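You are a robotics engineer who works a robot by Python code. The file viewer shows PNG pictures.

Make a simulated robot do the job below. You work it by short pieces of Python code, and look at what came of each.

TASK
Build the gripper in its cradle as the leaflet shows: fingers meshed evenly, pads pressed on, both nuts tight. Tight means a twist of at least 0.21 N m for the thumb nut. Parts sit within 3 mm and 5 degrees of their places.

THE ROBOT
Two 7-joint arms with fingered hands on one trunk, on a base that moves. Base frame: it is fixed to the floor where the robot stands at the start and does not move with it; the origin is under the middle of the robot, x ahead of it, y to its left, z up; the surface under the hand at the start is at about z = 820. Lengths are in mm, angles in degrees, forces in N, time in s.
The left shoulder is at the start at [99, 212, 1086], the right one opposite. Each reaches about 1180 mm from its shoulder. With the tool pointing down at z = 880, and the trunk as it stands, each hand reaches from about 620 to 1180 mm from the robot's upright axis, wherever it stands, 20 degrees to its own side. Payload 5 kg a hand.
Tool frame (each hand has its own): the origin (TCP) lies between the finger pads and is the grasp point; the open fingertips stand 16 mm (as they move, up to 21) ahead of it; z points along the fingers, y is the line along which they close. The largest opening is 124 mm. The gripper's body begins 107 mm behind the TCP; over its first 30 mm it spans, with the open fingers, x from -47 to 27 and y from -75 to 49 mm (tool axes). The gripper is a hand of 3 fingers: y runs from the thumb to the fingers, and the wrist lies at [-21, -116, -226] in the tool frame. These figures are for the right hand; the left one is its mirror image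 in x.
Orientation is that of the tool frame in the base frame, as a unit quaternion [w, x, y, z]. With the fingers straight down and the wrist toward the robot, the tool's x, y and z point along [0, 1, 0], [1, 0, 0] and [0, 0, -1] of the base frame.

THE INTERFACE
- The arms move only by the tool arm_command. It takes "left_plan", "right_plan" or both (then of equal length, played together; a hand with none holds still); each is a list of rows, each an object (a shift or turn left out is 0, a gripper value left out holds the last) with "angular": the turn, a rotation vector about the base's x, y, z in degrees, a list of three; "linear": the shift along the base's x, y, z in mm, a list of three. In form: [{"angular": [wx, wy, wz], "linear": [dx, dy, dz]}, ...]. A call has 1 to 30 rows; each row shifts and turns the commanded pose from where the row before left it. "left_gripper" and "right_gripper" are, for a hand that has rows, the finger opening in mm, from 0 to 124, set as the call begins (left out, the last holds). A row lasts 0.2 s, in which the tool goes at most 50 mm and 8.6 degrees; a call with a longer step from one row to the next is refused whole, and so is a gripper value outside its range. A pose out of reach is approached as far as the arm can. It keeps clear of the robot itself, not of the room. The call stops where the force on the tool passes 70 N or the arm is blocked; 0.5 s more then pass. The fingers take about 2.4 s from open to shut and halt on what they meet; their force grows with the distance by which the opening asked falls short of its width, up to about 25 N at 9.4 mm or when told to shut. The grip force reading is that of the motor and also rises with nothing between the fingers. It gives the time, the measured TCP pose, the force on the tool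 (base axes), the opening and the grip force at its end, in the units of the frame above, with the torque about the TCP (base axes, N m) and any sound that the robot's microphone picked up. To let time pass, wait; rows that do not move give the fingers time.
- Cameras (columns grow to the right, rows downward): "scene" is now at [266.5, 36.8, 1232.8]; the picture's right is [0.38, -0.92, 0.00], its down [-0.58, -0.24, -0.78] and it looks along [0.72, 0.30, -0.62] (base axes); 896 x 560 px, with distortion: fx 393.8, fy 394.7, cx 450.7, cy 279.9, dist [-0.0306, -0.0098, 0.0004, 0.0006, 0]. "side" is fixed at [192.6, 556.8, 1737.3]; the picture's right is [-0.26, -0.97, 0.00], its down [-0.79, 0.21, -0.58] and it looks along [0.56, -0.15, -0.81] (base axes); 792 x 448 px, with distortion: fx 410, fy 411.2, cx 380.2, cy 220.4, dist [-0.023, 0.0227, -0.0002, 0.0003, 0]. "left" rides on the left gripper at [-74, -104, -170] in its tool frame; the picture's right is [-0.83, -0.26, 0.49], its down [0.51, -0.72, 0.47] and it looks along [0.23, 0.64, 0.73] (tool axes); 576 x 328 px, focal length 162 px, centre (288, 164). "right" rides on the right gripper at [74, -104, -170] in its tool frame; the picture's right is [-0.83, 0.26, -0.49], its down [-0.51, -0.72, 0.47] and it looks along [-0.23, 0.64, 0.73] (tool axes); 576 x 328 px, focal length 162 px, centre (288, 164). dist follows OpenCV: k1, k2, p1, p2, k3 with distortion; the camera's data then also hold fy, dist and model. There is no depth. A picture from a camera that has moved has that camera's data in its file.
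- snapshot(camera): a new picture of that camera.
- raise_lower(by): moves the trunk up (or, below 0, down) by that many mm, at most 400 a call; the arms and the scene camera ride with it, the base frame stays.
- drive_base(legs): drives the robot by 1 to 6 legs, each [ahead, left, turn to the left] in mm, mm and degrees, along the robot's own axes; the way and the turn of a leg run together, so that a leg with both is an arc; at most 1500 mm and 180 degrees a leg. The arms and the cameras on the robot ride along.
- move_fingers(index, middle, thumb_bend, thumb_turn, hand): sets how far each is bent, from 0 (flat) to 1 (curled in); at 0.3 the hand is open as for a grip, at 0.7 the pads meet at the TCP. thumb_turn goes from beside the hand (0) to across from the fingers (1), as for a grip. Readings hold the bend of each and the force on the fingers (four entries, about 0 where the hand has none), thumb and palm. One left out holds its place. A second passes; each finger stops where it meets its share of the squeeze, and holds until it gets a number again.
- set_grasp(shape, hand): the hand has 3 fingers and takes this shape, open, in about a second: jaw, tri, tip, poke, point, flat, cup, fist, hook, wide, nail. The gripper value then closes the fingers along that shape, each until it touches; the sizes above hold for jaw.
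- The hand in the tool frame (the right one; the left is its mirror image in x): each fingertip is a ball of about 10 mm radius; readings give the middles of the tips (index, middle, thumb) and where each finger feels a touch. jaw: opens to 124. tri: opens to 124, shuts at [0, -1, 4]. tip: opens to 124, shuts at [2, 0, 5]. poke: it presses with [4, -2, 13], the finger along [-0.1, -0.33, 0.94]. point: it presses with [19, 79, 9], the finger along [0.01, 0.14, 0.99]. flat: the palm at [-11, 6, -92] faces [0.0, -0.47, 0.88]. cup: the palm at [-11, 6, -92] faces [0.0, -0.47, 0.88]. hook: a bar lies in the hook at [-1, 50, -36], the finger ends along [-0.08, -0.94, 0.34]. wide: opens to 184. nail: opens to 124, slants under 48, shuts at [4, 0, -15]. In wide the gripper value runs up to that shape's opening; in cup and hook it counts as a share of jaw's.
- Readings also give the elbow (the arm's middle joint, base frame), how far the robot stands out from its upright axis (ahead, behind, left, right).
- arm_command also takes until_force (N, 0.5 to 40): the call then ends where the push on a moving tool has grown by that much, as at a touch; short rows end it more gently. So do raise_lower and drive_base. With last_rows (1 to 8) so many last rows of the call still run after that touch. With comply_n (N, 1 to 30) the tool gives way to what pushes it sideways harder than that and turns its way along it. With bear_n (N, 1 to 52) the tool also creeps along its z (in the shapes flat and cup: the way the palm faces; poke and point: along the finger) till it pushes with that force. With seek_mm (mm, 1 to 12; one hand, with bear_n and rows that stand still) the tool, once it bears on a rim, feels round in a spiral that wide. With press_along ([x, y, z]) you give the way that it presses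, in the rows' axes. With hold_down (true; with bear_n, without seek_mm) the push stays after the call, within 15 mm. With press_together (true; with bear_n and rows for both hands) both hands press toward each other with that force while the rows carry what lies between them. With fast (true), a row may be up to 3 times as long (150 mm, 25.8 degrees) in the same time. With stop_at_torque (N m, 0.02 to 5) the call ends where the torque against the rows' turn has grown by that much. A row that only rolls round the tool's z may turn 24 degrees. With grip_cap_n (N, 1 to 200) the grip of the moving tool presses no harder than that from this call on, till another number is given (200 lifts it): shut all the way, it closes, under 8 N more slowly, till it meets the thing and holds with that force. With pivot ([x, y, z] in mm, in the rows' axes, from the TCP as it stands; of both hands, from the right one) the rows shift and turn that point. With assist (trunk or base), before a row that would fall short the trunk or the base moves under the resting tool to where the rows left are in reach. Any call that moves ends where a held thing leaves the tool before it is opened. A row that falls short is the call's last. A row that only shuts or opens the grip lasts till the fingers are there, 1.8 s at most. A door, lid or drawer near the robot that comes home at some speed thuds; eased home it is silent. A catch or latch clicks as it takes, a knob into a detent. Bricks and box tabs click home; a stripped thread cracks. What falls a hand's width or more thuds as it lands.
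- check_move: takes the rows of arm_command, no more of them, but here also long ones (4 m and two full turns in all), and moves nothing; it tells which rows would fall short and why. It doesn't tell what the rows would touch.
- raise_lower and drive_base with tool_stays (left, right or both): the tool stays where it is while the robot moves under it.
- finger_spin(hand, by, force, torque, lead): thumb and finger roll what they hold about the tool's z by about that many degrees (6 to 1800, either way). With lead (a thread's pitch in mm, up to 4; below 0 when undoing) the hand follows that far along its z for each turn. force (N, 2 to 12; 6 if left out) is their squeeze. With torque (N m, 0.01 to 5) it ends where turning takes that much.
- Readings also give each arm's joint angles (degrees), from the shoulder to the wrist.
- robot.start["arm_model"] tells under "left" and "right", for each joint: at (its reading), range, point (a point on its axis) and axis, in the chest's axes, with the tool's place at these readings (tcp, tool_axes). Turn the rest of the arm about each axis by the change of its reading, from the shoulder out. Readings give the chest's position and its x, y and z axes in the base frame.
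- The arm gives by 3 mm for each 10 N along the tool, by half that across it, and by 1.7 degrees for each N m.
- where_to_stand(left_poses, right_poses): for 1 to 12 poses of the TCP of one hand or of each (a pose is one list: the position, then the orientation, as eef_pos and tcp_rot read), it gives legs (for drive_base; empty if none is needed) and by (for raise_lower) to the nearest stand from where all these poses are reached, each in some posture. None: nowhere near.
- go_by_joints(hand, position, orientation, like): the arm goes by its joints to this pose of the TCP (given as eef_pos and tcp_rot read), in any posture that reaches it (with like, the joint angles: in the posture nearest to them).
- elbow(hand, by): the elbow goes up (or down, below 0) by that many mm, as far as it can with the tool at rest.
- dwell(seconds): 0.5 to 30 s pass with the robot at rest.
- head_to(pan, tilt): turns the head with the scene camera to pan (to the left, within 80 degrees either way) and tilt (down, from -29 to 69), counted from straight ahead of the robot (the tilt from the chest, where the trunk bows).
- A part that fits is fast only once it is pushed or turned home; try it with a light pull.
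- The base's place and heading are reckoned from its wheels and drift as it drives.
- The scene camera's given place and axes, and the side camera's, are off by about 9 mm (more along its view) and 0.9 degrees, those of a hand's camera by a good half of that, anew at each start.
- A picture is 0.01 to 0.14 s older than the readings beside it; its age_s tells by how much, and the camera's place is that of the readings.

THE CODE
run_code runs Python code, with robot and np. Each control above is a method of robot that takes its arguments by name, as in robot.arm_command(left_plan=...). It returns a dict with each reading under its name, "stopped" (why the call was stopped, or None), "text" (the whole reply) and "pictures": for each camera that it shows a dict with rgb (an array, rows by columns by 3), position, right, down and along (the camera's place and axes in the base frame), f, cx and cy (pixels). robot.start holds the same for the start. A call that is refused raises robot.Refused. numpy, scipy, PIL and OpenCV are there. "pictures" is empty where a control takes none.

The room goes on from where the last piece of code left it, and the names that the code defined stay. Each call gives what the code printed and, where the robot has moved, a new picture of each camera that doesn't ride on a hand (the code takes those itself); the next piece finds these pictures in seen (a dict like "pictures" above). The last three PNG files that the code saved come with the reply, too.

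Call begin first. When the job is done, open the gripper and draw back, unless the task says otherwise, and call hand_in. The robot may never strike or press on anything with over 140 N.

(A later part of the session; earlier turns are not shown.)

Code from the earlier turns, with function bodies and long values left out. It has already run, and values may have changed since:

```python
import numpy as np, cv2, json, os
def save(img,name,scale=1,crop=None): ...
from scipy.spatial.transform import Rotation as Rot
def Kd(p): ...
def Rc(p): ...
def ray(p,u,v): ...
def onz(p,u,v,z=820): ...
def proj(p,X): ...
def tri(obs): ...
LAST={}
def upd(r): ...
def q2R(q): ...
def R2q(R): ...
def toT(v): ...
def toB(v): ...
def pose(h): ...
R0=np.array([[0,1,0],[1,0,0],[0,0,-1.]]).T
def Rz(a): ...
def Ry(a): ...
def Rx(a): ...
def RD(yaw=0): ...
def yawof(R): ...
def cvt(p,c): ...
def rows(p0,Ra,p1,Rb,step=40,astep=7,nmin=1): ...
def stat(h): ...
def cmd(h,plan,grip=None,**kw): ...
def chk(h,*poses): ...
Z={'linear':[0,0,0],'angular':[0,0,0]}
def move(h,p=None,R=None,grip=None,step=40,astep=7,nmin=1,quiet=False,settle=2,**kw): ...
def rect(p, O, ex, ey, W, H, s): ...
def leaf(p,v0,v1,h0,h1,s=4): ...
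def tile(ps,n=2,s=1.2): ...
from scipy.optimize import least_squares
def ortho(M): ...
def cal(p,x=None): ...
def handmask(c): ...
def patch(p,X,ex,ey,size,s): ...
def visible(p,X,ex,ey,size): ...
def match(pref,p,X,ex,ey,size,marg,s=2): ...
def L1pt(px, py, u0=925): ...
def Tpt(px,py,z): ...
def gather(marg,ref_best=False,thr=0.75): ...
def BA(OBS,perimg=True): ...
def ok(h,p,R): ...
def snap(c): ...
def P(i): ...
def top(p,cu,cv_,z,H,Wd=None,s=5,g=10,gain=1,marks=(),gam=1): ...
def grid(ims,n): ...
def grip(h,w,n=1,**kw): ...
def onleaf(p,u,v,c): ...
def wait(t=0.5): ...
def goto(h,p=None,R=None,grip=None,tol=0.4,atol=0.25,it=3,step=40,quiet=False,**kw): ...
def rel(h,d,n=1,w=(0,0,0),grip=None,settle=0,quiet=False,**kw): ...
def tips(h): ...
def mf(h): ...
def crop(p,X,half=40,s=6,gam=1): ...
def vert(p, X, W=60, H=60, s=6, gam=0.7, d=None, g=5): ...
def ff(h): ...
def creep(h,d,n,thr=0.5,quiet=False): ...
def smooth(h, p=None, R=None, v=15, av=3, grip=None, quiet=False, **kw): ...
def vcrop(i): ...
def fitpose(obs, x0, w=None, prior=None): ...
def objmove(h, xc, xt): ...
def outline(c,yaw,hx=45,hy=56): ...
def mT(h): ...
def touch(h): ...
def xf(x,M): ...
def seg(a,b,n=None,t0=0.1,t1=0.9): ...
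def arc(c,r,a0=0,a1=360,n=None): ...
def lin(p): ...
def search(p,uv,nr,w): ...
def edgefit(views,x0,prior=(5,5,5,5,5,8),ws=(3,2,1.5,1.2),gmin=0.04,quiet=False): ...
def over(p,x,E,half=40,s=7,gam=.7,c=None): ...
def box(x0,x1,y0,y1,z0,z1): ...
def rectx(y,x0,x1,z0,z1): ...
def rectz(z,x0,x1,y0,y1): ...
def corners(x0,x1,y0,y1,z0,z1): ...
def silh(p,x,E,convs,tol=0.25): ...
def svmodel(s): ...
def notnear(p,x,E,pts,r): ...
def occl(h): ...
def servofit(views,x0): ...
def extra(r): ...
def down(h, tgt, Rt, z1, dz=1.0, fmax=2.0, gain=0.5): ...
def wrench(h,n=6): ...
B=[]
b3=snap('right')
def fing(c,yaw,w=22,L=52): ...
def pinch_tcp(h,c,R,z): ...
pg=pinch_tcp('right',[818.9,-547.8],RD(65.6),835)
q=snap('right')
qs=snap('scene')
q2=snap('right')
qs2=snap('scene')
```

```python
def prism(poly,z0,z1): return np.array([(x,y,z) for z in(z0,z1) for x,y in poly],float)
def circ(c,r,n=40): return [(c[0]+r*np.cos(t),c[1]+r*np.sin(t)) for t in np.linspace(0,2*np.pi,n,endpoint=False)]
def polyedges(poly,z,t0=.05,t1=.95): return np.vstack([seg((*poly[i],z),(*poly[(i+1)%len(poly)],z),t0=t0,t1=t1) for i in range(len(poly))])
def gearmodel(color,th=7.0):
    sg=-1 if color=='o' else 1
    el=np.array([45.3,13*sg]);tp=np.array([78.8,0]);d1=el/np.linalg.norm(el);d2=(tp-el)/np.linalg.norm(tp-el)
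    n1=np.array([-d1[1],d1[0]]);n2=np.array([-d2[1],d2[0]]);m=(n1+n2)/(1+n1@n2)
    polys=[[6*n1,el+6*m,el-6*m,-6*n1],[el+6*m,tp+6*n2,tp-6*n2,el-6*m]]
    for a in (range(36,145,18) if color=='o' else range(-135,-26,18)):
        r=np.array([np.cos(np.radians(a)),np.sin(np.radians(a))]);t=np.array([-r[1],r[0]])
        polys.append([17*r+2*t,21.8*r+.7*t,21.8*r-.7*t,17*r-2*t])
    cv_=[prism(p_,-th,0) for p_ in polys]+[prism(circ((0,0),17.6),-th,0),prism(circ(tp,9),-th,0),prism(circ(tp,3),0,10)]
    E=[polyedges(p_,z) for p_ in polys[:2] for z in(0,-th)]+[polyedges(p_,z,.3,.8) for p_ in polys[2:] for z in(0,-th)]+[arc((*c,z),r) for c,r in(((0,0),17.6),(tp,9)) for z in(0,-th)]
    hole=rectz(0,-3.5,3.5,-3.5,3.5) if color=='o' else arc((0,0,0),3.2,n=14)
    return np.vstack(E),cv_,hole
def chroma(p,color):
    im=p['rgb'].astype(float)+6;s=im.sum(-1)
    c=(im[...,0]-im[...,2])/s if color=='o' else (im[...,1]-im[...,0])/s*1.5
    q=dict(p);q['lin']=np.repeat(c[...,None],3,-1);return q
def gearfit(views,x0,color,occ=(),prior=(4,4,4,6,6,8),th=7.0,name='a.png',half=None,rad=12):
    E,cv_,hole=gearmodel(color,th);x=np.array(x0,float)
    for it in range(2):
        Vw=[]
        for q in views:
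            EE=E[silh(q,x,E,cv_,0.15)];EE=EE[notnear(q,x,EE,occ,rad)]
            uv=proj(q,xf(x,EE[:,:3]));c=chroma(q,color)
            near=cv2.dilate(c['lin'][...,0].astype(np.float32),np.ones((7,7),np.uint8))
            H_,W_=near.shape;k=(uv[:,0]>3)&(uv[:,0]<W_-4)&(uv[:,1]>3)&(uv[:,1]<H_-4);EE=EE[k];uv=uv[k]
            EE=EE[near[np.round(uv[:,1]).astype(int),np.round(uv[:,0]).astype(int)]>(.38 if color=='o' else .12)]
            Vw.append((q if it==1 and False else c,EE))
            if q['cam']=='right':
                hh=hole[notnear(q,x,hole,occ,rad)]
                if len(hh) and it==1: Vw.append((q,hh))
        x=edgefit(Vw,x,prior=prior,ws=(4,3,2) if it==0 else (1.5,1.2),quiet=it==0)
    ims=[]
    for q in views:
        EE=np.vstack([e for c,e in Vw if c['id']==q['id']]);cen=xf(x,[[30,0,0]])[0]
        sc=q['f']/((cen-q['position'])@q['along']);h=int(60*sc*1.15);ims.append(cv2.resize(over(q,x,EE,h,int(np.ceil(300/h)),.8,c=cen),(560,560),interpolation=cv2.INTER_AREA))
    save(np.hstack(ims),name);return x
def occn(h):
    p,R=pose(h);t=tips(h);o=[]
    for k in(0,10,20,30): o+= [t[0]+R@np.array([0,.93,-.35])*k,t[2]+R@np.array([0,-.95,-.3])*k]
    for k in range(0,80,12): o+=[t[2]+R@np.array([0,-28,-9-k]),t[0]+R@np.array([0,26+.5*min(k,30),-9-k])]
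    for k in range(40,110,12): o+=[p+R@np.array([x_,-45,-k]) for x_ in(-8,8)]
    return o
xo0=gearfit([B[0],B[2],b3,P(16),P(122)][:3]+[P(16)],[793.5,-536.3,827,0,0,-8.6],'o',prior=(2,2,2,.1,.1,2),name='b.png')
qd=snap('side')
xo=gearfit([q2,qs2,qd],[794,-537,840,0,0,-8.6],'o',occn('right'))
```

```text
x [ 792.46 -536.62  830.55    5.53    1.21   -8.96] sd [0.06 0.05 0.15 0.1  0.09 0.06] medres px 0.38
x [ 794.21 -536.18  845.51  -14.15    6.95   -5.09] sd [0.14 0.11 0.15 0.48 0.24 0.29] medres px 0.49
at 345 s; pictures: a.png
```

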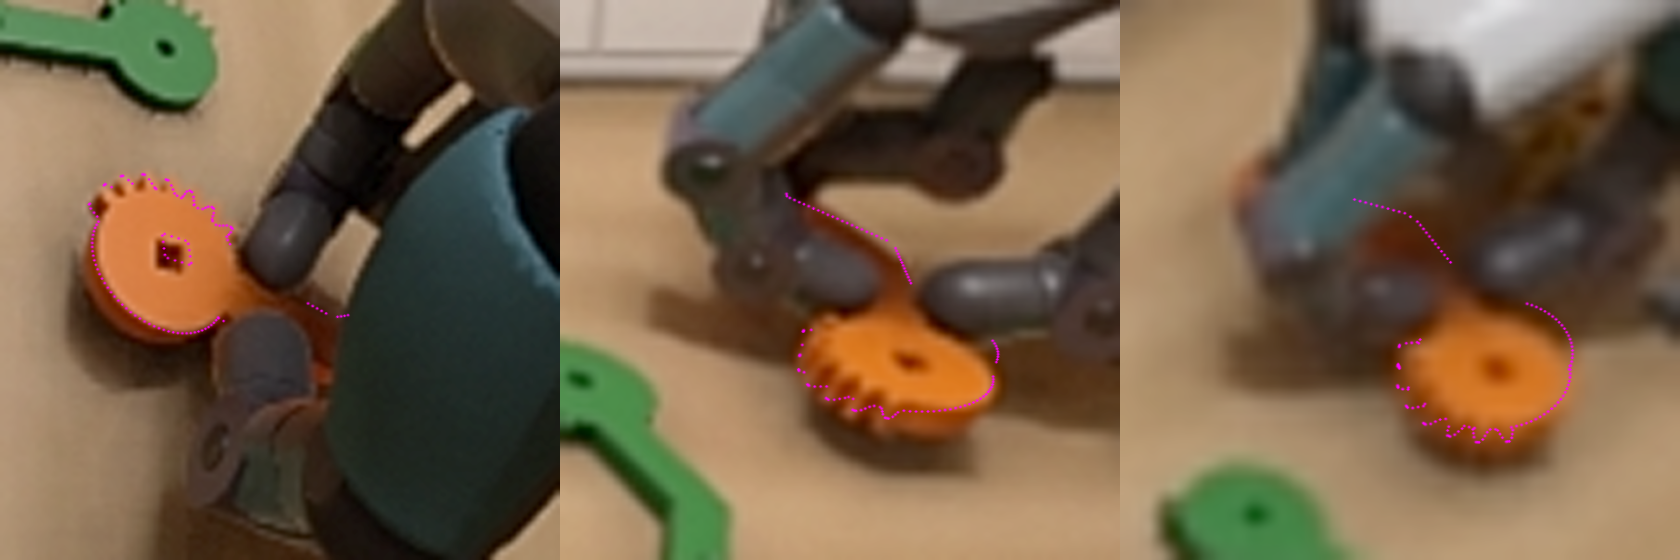

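```python
def edgefit(views,x0,prior=(5,5,5,5,5,8),ws=(3,2,1.5,1.2),gmin=0.04,quiet=False,xp=None):
    x=np.array(x0,float);xp=x.copy() if xp is None else np.array(xp,float)
    for w in ws:
        D=[]
        for p,E in views:
            if len(E)==0: continue
            uv=proj(p,xf(x,E[:,:3]));t=proj(p,xf(x,E[:,:3]+.1*E[:,3:]))-uv;t/=np.linalg.norm(t,axis=1)[:,None]
            nr=np.c_[-t[:,1],t[:,0]];d,g=search(p,uv,nr,w);m=g>gmin
            if m.sum()>0: D.append((p,E[m,:3],(uv+d[:,None]*nr)[m],nr[m],np.clip(g[m]/.15,0,1)))
        def raw(y): 
            o=y[6:].reshape(-1,2)
            return np.concatenate([((proj(p,xf(y,M))+o[k]-T)*nr).sum(1)*wt/.4 for k,(p,M,T,nr,wt) in enumerate(D)])
        def res(y):
            r=raw(y);r=np.sign(r)*np.sqrt(np.log1p(r*r))
            return np.r_[r*.5,(y[:6]-xp)/np.array(prior),y[6:]/.25]
        s=least_squares(res,np.r_[x,np.zeros(2*len(D))]);x=s.x[:6]
    sd=np.sqrt(np.diag(np.linalg.inv(s.jac.T@s.jac)))[:6]
    if not quiet: print('x',x,'sd',sd,'medres px %.2f'%(np.median(np.abs(raw(s.x)))*.4),'off',s.x[6:])
    return x
def gearfit(views,x0,color,occ=(),prior=(4,4,4,5,5,8),th=7.0,name='a.png',rad=12,ws=(2.5,2,1.5,1.2,1.)):
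    E,cv_,hole=gearmodel(color,th);x=np.array(x0,float)
    Et=E[E[:,2]==0];k=np.ones(len(Et),bool)
    for V_ in cv_[:-1]:
        h=cv2.convexHull(V_[:,:2].astype(np.float32));k&=np.array([cv2.pointPolygonTest(h,(float(a),float(b)),True)<.2 for a,b in Et[:,:2]])
    Et=np.vstack([Et[k],hole]);rr=np.hypot(Et[:,0],Et[:,1]);Et_no=Et[~((rr>17)&(rr<22.5)&(np.abs(np.degrees(np.arctan2(Et[:,1],Et[:,0]))-(90 if color=='o' else -81))<62))]
    Vw=[]
    for q in views:
        sc=q['f']/((xf(x,[[30,0,0]])[0]-q['position'])@q['along'])
        EE=Et if q['cam']=='right' else Et_no
        EE=EE[notnear(q,x,EE,occ,rad)]
        uv=proj(q,xf(x,EE[:,:3]));H_,W_=q['rgb'].shape[:2];EE=EE[(uv[:,0]>3)&(uv[:,0]<W_-4)&(uv[:,1]>3)&(uv[:,1]<H_-4)]
        Vw.append((q,EE))
    x=edgefit(Vw,x,prior=prior,ws=ws)
    ims=[]
    for q,EE in Vw:
        cen=xf(x,[[30,0,0]])[0]
        sc=q['f']/((cen-q['position'])@q['along']);h=int(60*sc*1.15);ims.append(cv2.resize(over(q,x,EE,h,int(np.ceil(300/h)),.8,c=cen),(520,520),interpolation=cv2.INTER_AREA))
    save(np.hstack(ims),name);return x
xo0=gearfit([B[0],B[2],b3,P(122)],[793.5,-536.3,827,0,0,-8.6],'o',prior=(2,2,2,.1,.1,2),name='b.png')
xo=gearfit([q2,qs2,qd],[794,-537,841,0,0,-8.6],'o',occn('right'))
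```

```text
x [ 793.53 -536.3   826.6     0.01   -0.02   -8.81] sd [0.17 0.15 0.37 0.1  0.09 0.1 ] medres px 0.14 off [-0.03  0.37 -0.27 -0.15 -0.13 -0.43 -0.19  0.51]
x [ 793.5  -537.12  842.17   -2.31    0.61   -7.02] sd [0.33 0.29 0.42 0.9  0.49 0.6 ] medres px 0.16 off [ 0.32 -0.11  0.18  0.29  0.05  0.27]
at 345 s; pictures: a.png
```

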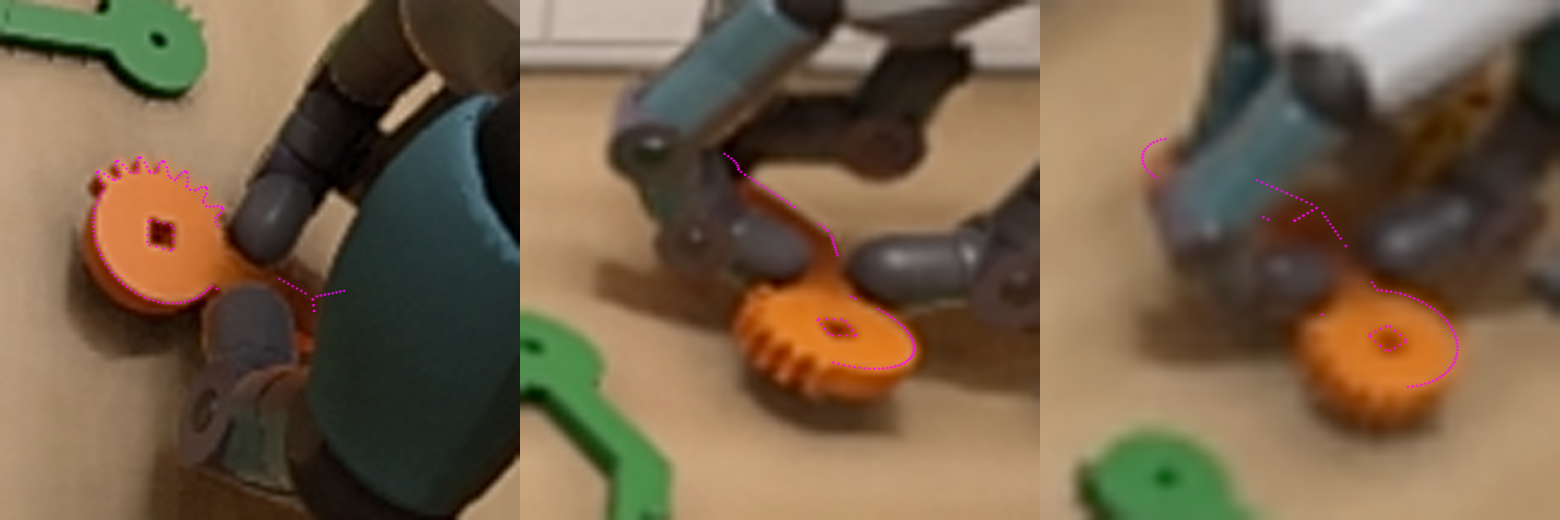

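```python
rel('right',[0,0,-8],n=3,settle=3)
r=grip('right',0,8,grip_cap_n=8);stat('right');print(tips('right'),LAST['right_fingertips'],mf('right'))
wait(2);stat('right')
q2=snap('right');qs2=snap('scene');qd=snap('side')
xo=gearfit([q2,qs2,qd],xo+[0,0,-8,0,0,0],'o',occn('right'));print(xo[:3]-pose('right')[0])
```

```text
>> right_touch: [[4.4, 3.7, -12.4], -, [2.6, -8.4, -12.5]]
right p [ 821.83 -548.22  821.1 ] yaw 65.6 tilt 0.2 F [ 0.29 -0.34  0.7 ] T [ 0.02  0.   -0.01] w 7.7 g 4.7 ff [3.2, 0.0, 0.1, 0.0, 3.1, 0.0] stop None
   >> right_touch: [[2.6, 5.1, -8.5], -, [3.3, -7.5, -10.5]]
right p [ 821.83 -548.22  821.  ] yaw 65.6 tilt 0.2 F [ 0.55 -0.23  0.3 ] T [-0.02 -0.01  0.05] w 5.9 g 8.4 ff [6.5, 0.0, 0.0, 0.0, 6.5, 0.0] stop None
[[ 821.45 -534.24  835.01]
 [ 833.19 -556.73  891.72]
 [ 812.8  -560.52  836.96]] [[6.1, 12.6, -14.0], [-14.0, -2.9, -70.7], [3.1, -14.9, -16.0]] [-0.33 -0.02 -0.35]
   >> right_touch: [[2.6, 5.1, -9.7], -, [3.1, -7.5, -11.0]]
right p [ 821.83 -548.22  821.  ] yaw 65.6 tilt 0.2 F [ 0.   0.  -0.1] T [0.   0.01 0.  ] w 5.9 g 7.9 ff [6.4, 0.0, 0.0, 0.0, 6.5, 0.0] stop None
x [ 793.3  -537.75  831.58    0.25   -0.81   -7.45] sd [0.34 0.3  0.42 0.86 0.43 0.51] medres px 0.12 off [-0.1   0.07 -0.07 -0.2  -0.09  0.11]
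[-28.53  10.47  10.58]
at 350 s; pictures: scene, side, a.png
```

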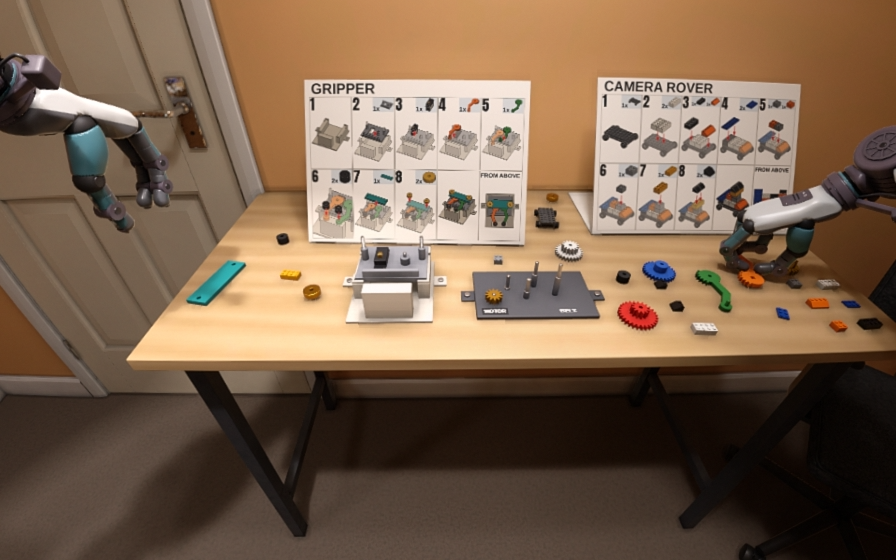

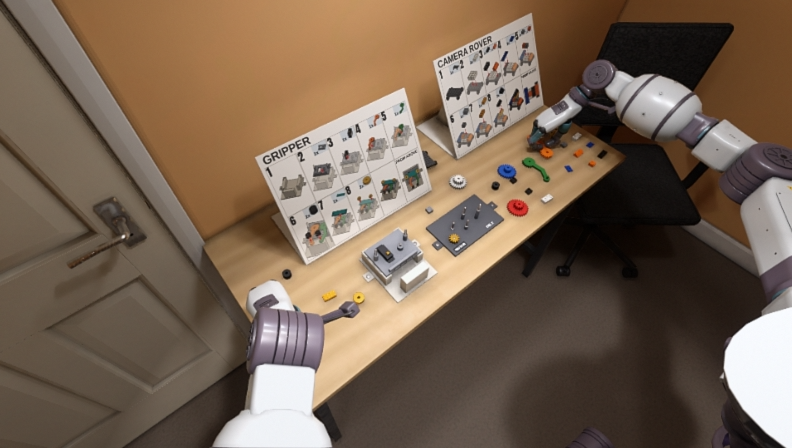

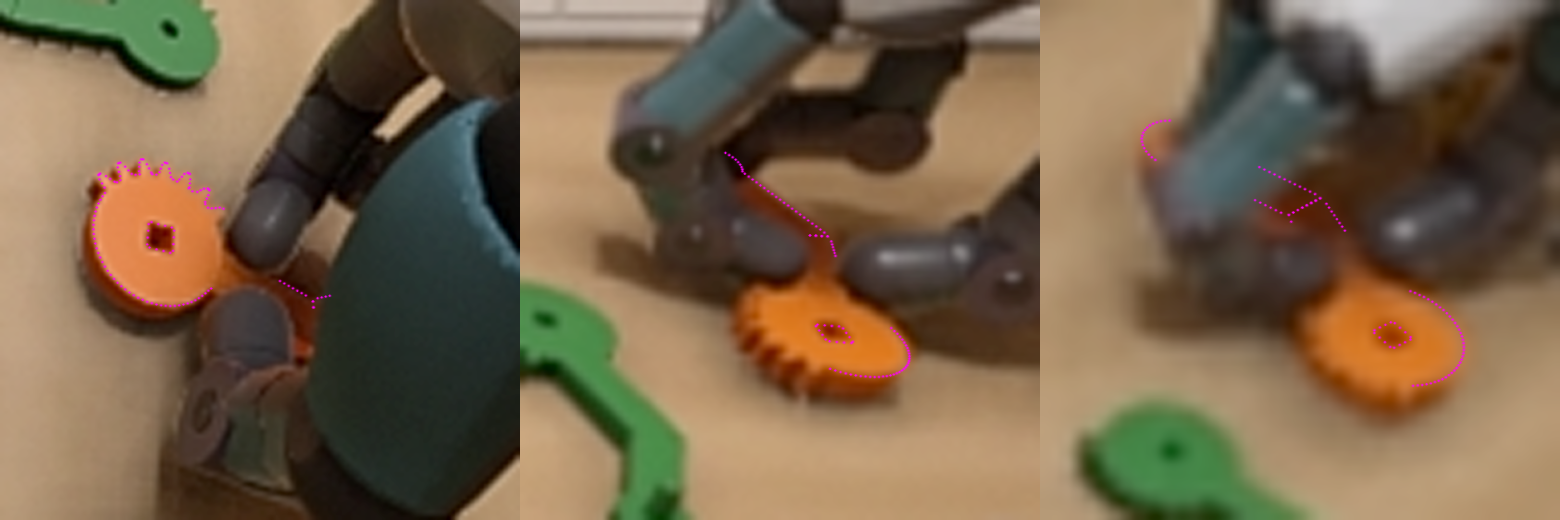

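```python
SHOWT=False
def Rof(x): return Rx(x[3])@Ry(x[4])@Rz(x[5])
def xf(x,M): return np.array(x[:3])+np.array(M,float)@Rof(x).T
def xof(p,R):
    a=Rot.from_matrix(R).as_euler('XYZ',degrees=True);return np.r_[p,a]
def objmove(h,xc,xt):
    p,R=pose(h);D=Rof(xt)@Rof(xc).T
    return np.array(xt[:3])+D@(p-np.array(xc[:3])),D@R
INH={}
def setin(h,x):
    p,R=pose(h);INH[h]=(R.T@(x[:3]-p),R.T@Rof(x));print('in hand',INH[h][0],Rot.from_matrix(R0@INH[h][1]).as_euler('XYZ',degrees=True))
def getin(h):
    p,R=pose(h);return xof(p+R@INH[h][0],R@INH[h][1])
setin('right',xo)
goto('left',[680,470,1030],RD(0),it=1,quiet=True)
smooth('right',pose('right')[0]+[0,0,70],v=12)
smooth('right',[790,-380,915],RD(-20),v=20,av=5)
smooth('right',[770,-150,930],RD(-105),v=20,av=5)
SH=np.array([789.3,102.7])
p1,R1=objmove('right',getin('right'),[*SH,940,0,0,180.4])
smooth('right',p1,R1,v=20)
wait(1)
q2=snap('right');qs2=snap('scene');qd=snap('side')
print(LAST['right_joint angles'],getin('right'))
xo=gearfit([q2,qs2],getin('right'),'o',occn('right'));setin('right',xo)
save(cv2.resize(q2['rgb'],None,fx=2.4,fy=2.4,interpolation=cv2.INTER_CUBIC),'b.png')
```

```text
in hand [ 30.28  -2.25 -10.64] [ -0.52  -0.44 -73.02]
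right p [ 822.87 -547.79  889.1 ] yaw 65.6 tilt 0.2 F [0.92 0.38 0.3 ] T [ 0.06 -0.    0.02] w 6.2 g 7.8 ff [6.6, 0.0, 0.1, 0.0, 6.8, 0.0] stop None
right p [ 790.26 -379.97  915.6 ] yaw -19.8 tilt 0.3 F [ 0.39  0.16 -0.6 ] T [-0.   -0.05  0.03] w 5.3 g 8.0 ff [6.0, 0.0, 0.0, 0.0, 6.0, 0.0] stop None
right p [ 769.01 -150.26  930.7 ] yaw -105.4 tilt 0.5 F [ 1.42  0.28 -1.2 ] T [ 0.01 -0.   -0.02] w 4.7 g 8.2 ff [6.1, 0.1, 0.0, 0.0, 5.9, 0.1] stop None
right p [761.35 108.99 926.9 ] yaw -106.3 tilt 1.0 F [ 0.18 -0.62  0.2 ] T [-0.03  0.02 -0.03] w 5.5 g 8.2 ff [7.1, 0.0, 0.1, 0.0, 6.7, 0.0] stop None
[145.1, -2.4, -109.9, 68.1, 109.3, -114.7, 170.6] [ 790.91  102.32  937.9     0.29   -0.18 -179.3 ]
x [ 791.43  103.93  936.31    8.59    2.29 -179.72] sd [0.39 0.43 0.67 0.77 0.57 0.45] medres px 0.17 off [ 0.02  0.19  0.15 -0.14]
in hand [30.31 -3.92 -9.03] [ -5.25   6.82 -73.02]
at 368 s; pictures: scene, side, a.png, b.png
```

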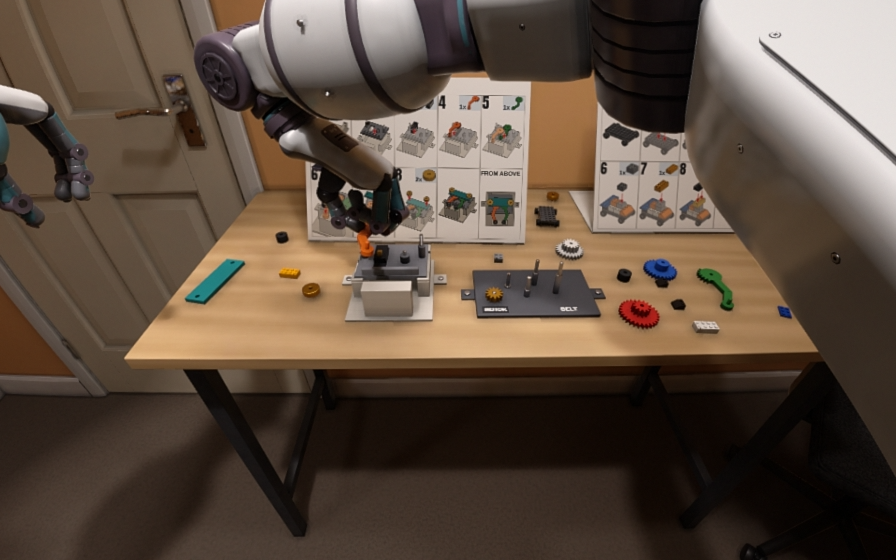

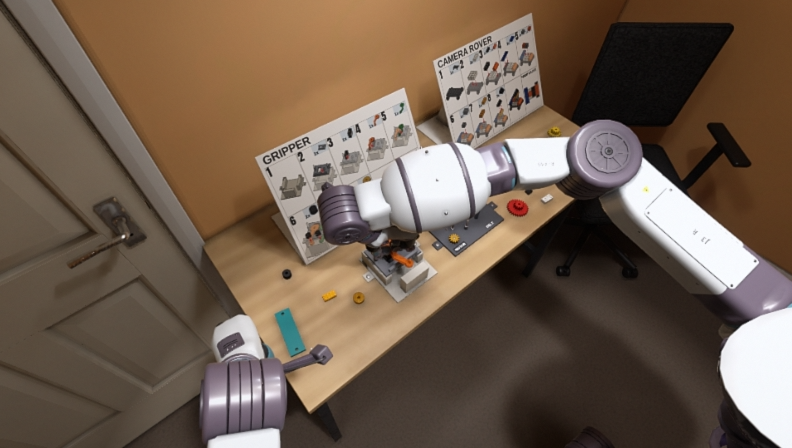

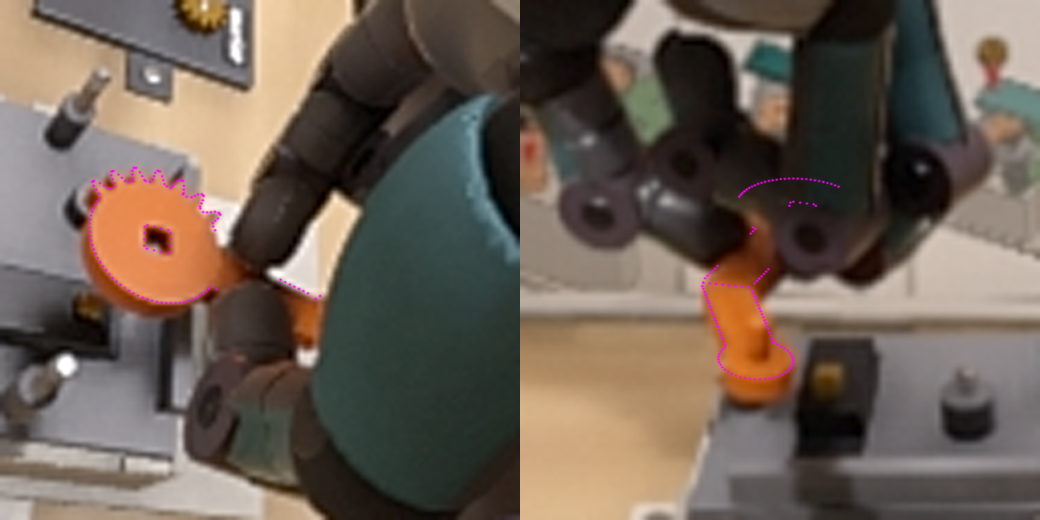

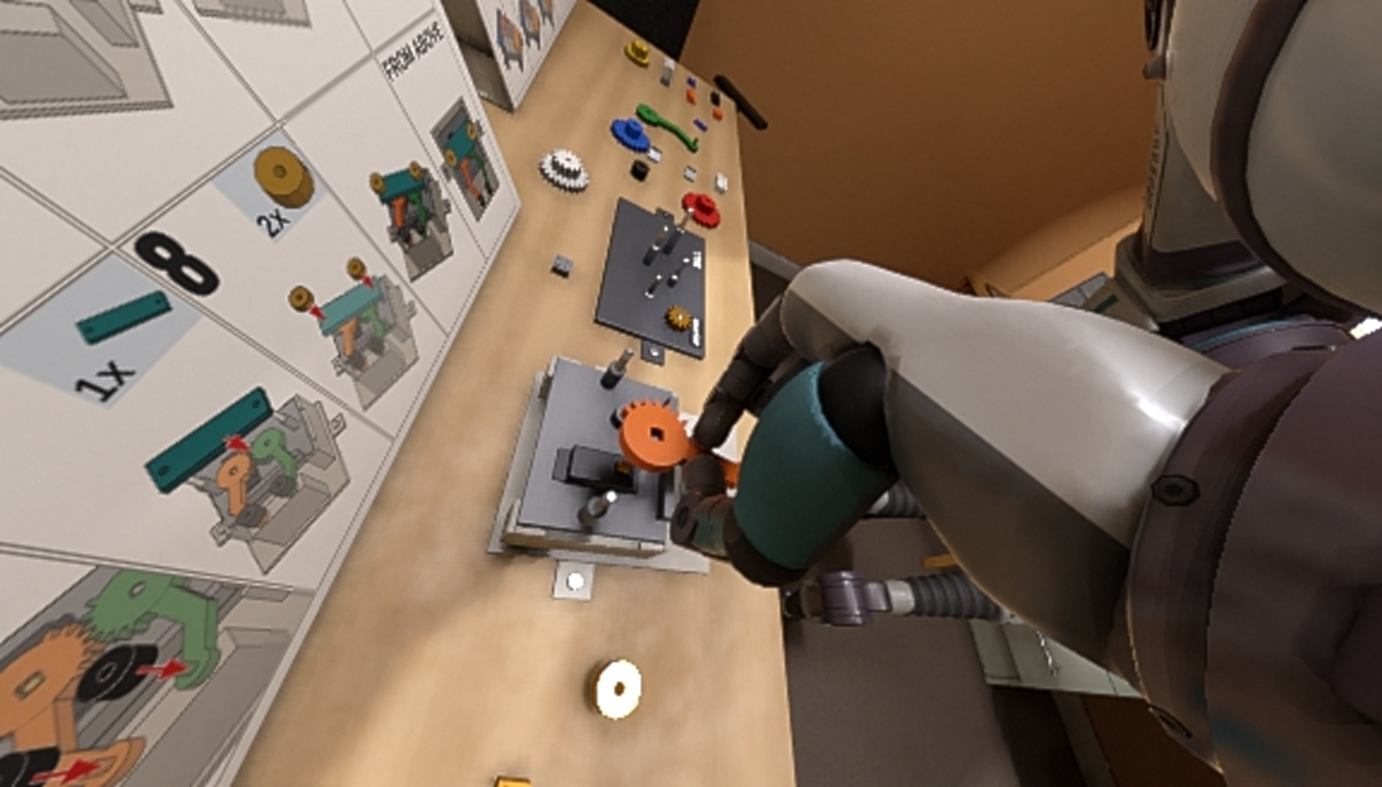

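```python
SH=np.array([789.2,102.5])
p1,R1=objmove('right',xo,[*SH,905,2,0.5,180.4])
if ok('right',p1,R1): smooth('right',p1,R1,v=6,av=2)
wait(1)
q2=snap('right');qs2=snap('scene');qd=snap('side')
print(LAST['right_joint angles'],getin('right'),LAST['right_fingertips'])
xo=gearfit([q2,qs2,qd],getin('right'),'o',occn('right'));setin('right',xo)
REF=[(*SH,0),(789.3,62.5,0),(802.6,129.6,0),(803.2,35.6,0)]
save(np.hstack([top(q2,795,85,z,90,120,6,marks=REF,gam=.8) for z in (883,xo[2])]),'b.png')
```

```text
right p [759.58 106.04 895.9 ] yaw -106.6 tilt 6.4 F [ 0.03 -0.45 -0.4 ] T [-0.02 -0.06 -0.02] w 5.5 g 8.0 ff [6.9, 0.1, 0.0, 0.0, 6.8, 0.0] stop None
[145.0, -5.9, -115.2, 67.3, 108.9, -115.2, 172.0] [ 789.47  102.24  906.56    2.      0.84 -179.75] [[5.5, 12.2, -14.8], [-14.0, -2.9, -70.7], [3.0, -17.0, -15.4]]
x [ 788.78  102.91  907.24    1.02    0.38 -178.58] sd [0.36 0.51 0.73 0.8  0.63 0.41] medres px 0.19 off [ 0.09  0.19  0.17 -0.09 -0.07 -0.08]
in hand [29.51 -4.31 -9.8 ] [ -4.53   6.01 -71.94]
at 372 s; pictures: scene, side, a.png, b.png
```

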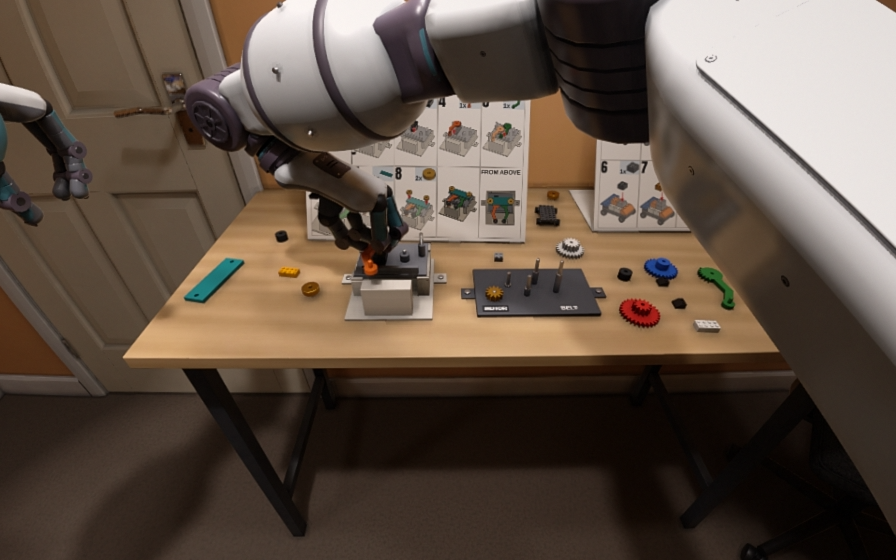

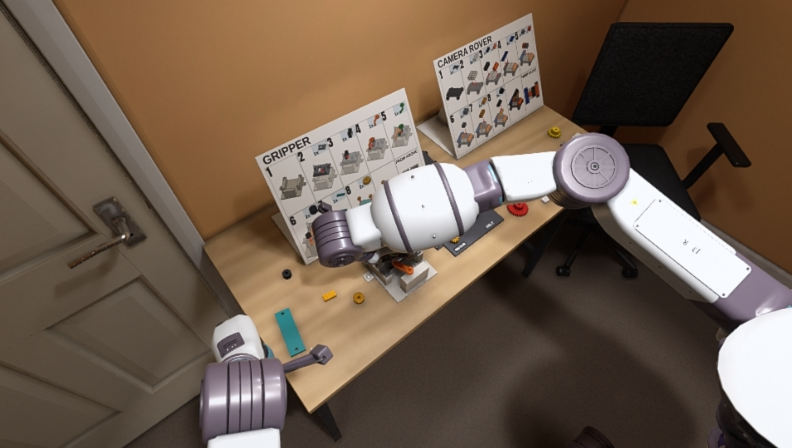

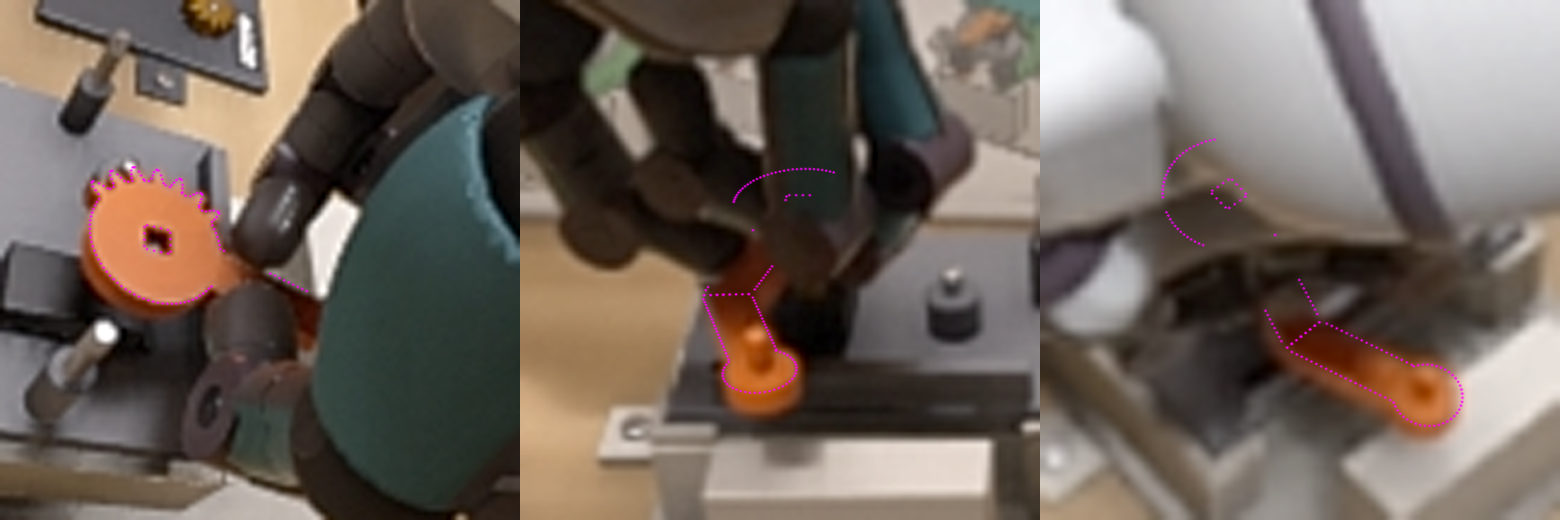

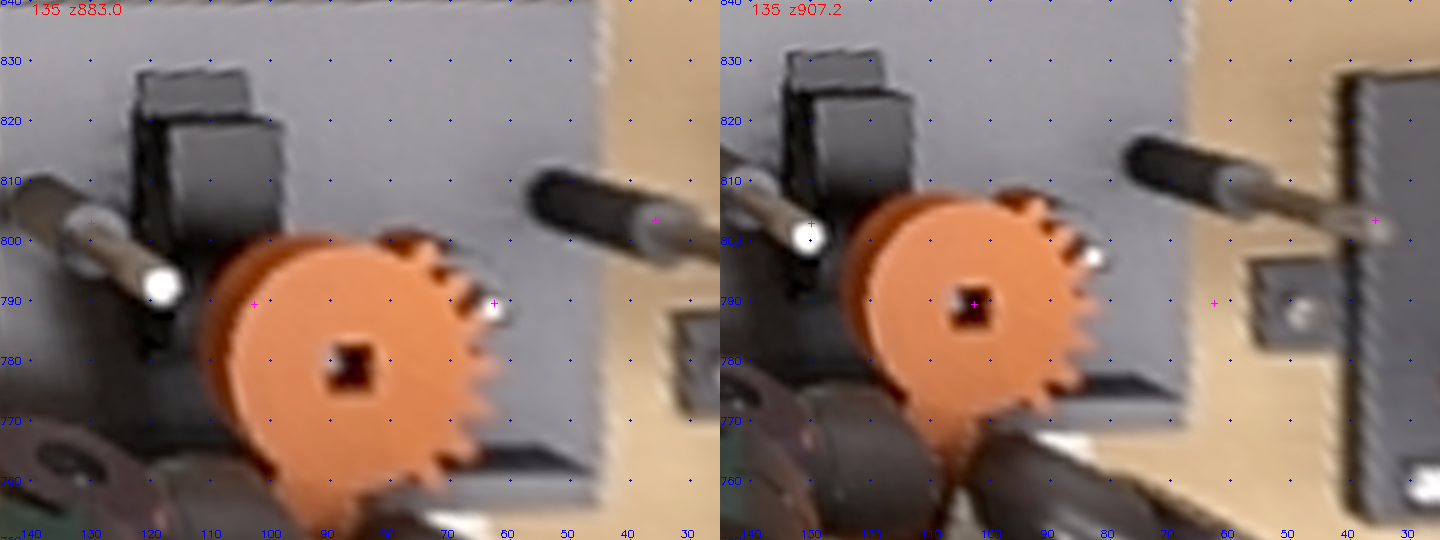

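```python
REF=[(788.6,102.8,0),(788.7,63,0),(801,130,0),(802,35.4,0)]
def look_o(col='o',zs=(883,),c=(795,85)):
    global q2,qs2,qd,xo
    q2=snap('right');qs2=snap('scene');qd=snap('side')
    occ=occn('right')
    xo=gearfit([q2,qs2],getin('right'),col,occ,prior=(2,2,1,3,3,3),ws=(2,1.5,1.2,1.));setin('right',xo)
    save(np.hstack([top(q2,*c,z,90,120,6,marks=REF,gam=.8) for z in (*zs,xo[2])]),'b.png')
p1,R1=objmove('right',xo,[788.6,102.8,893,1,0.3,181])
goto('right',p1,R1,step=4,it=2);wait(.5)
look_o()
print(LAST['right_joint angles'],mf('right'))
```

```text
right p [762.36 105.96 881.  ] yaw -107.0 tilt 6.7 F [ 0.2 -0.3 -0.3] T [ 0.08 -0.05  0.05] w 5.8 g 8.1 ff [6.1, 0.0, 0.0, 0.0, 5.8, 0.0] stop None
x [ 790.87  100.34  893.06    0.67   -1.24 -178.63] sd [0.38 0.48 0.61 0.74 0.58 0.41] medres px 0.14 off [ 0.04 -0.03  0.02 -0.02]
in hand [ 29.73  -1.77 -10.3 ] [ -3.24   6.15 -71.69]
[144.4, -6.1, -115.8, 67.3, 108.5, -114.4, 172.7] [-0.12  0.06 -0.19]
at 375 s; pictures: scene, side, a.png, b.png
```

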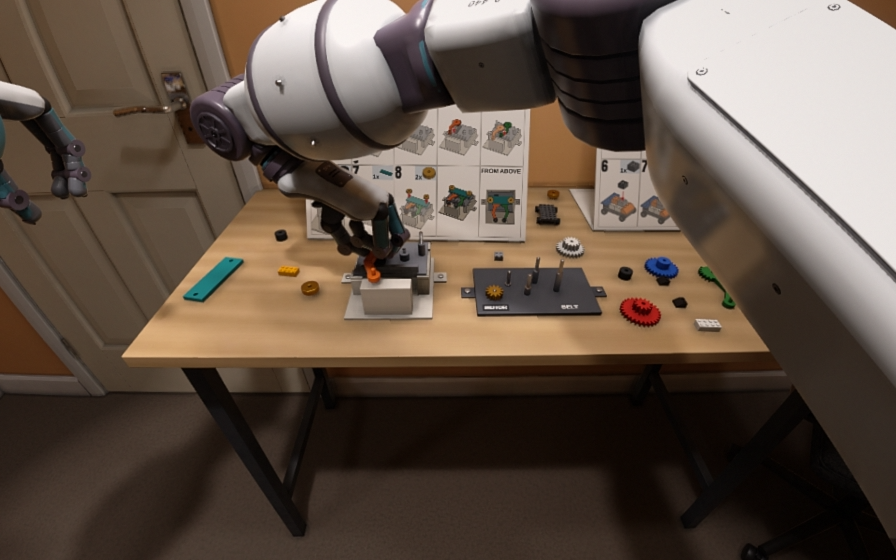

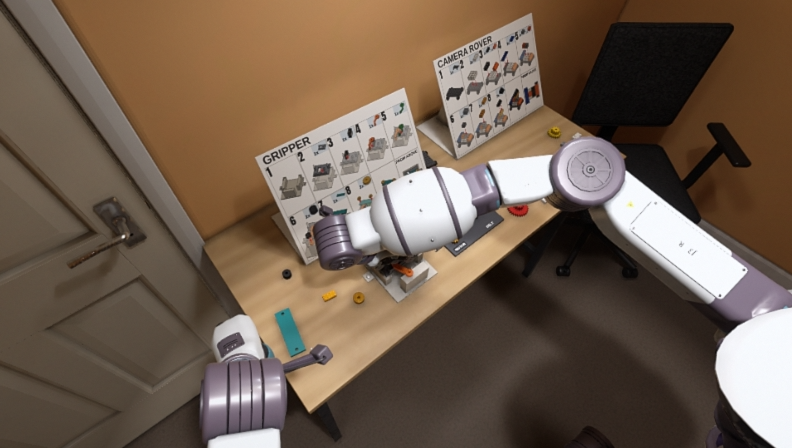

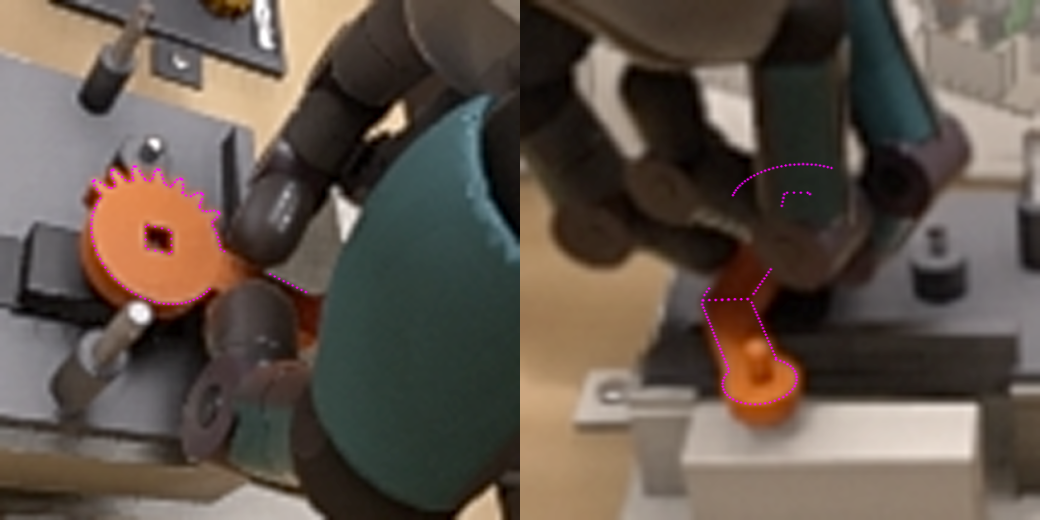

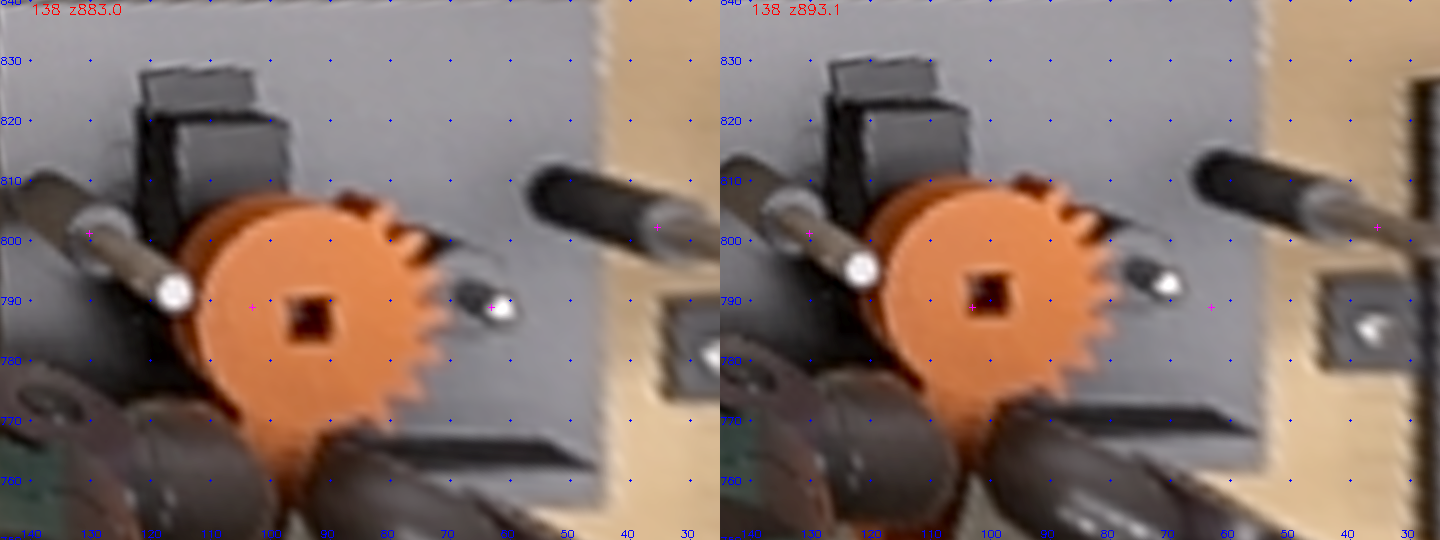

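```python
QREF=q2;EX=np.array([0,-1,0.]);EY=np.array([-1,0,0.])
def refoff(q,pts):
    o=[]
    for X,sz in pts:
        Y,sc=match(QREF,q,np.array(X,float),EX,EY,sz,3,s=4)
        if Y is not None and sc>0.8: o.append((Y-X)[:2])
    o=np.array(o);return (np.median(o,0) if len(o) else np.zeros(2)),o
RP=[((801.5,129,907),9),((788.7,61.8,883),9),((820,104,876),16),((802.5,35,883),14)]
def meas(col='o',tgt=(788.5,101.9),pts=None):
    global q2,qs2,xo
    q2=snap('right');qs2=snap('scene')
    xo=gearfit([q2,qs2],getin('right'),col,occn('right'),prior=(2,2,.7,2,2,3),ws=(2.5,2,1.5,1.2,1.));setin('right',xo)
    off,o=refoff(q2,pts or RP);e=xo[:2]-(np.array(tgt)+off);print('ERR',e,'z %.1f'%xo[2],'refoff',off,len(o),'tcp',pose('right')[0]);return e
e=np.array([2.4,-1.6])
for i in range(4):
    rel('right',[-e[0]*.8,-e[1]*.8,0],n=2,settle=4,quiet=True)
    e=meas()
    if np.hypot(*e)<0.5: break
save(np.hstack([top(q2,795,85,z,90,120,6,marks=REF,gam=.8) for z in (883,xo[2])]),'b.png')
```

```text
x [ 789.93  101.65  893.51    0.95   -1.82 -178.34] sd [0.36 0.43 0.5  0.7  0.51 0.37] medres px 0.14 off [-0.04  0.01 -0.    0.03]
in hand [ 31.03  -2.51 -10.02] [ -2.75   6.58 -71.45]
ERR [ 0.48 -0.4 ] z 893.5 refoff [0.95 0.15] 4 tcp [760.   107.06 881.5 ]
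x [ 790.11  101.63  893.37    1.05   -1.72 -178.38] sd [0.36 0.43 0.49 0.7  0.5  0.38] medres px 0.14 off [-0.01 -0.02 -0.02  0.04]
in hand [30.99 -2.47 -9.98] [ -2.88   6.65 -71.49]
ERR [ 0.9  -0.53] z 893.4 refoff [0.71 0.26] 4 tcp [760.22 107.07 881.4 ]
x [ 789.52  104.6   892.91    0.1    -1.8  -177.62] sd [0.37 0.45 0.52 0.75 0.55 0.42] medres px 0.21 off [ 0.02  0.21  0.14 -0.04]
in hand [29.79 -4.64 -9.8 ] [ -2.54   5.77 -70.74]
ERR [0.51 0.  ] z 892.9 refoff [0.52 2.69] 3 tcp [760.14 107.65 881.4 ]
x [ 789.57  104.13  890.94   -1.35    0.27 -176.57] sd [0.38 0.45 0.52 0.94 0.59 0.44] medres px 0.34 off [-0.06 -0.17 -0.13  0.18]
in hand [30.97 -5.28 -9.41] [ -4.09   3.77 -69.65]
ERR [1.54 1.78] z 890.9 refoff [-0.47  0.44] 3 tcp [758.85 106.89 879.8 ]
at 380 s; pictures: scene, side, a.png, b.png
```

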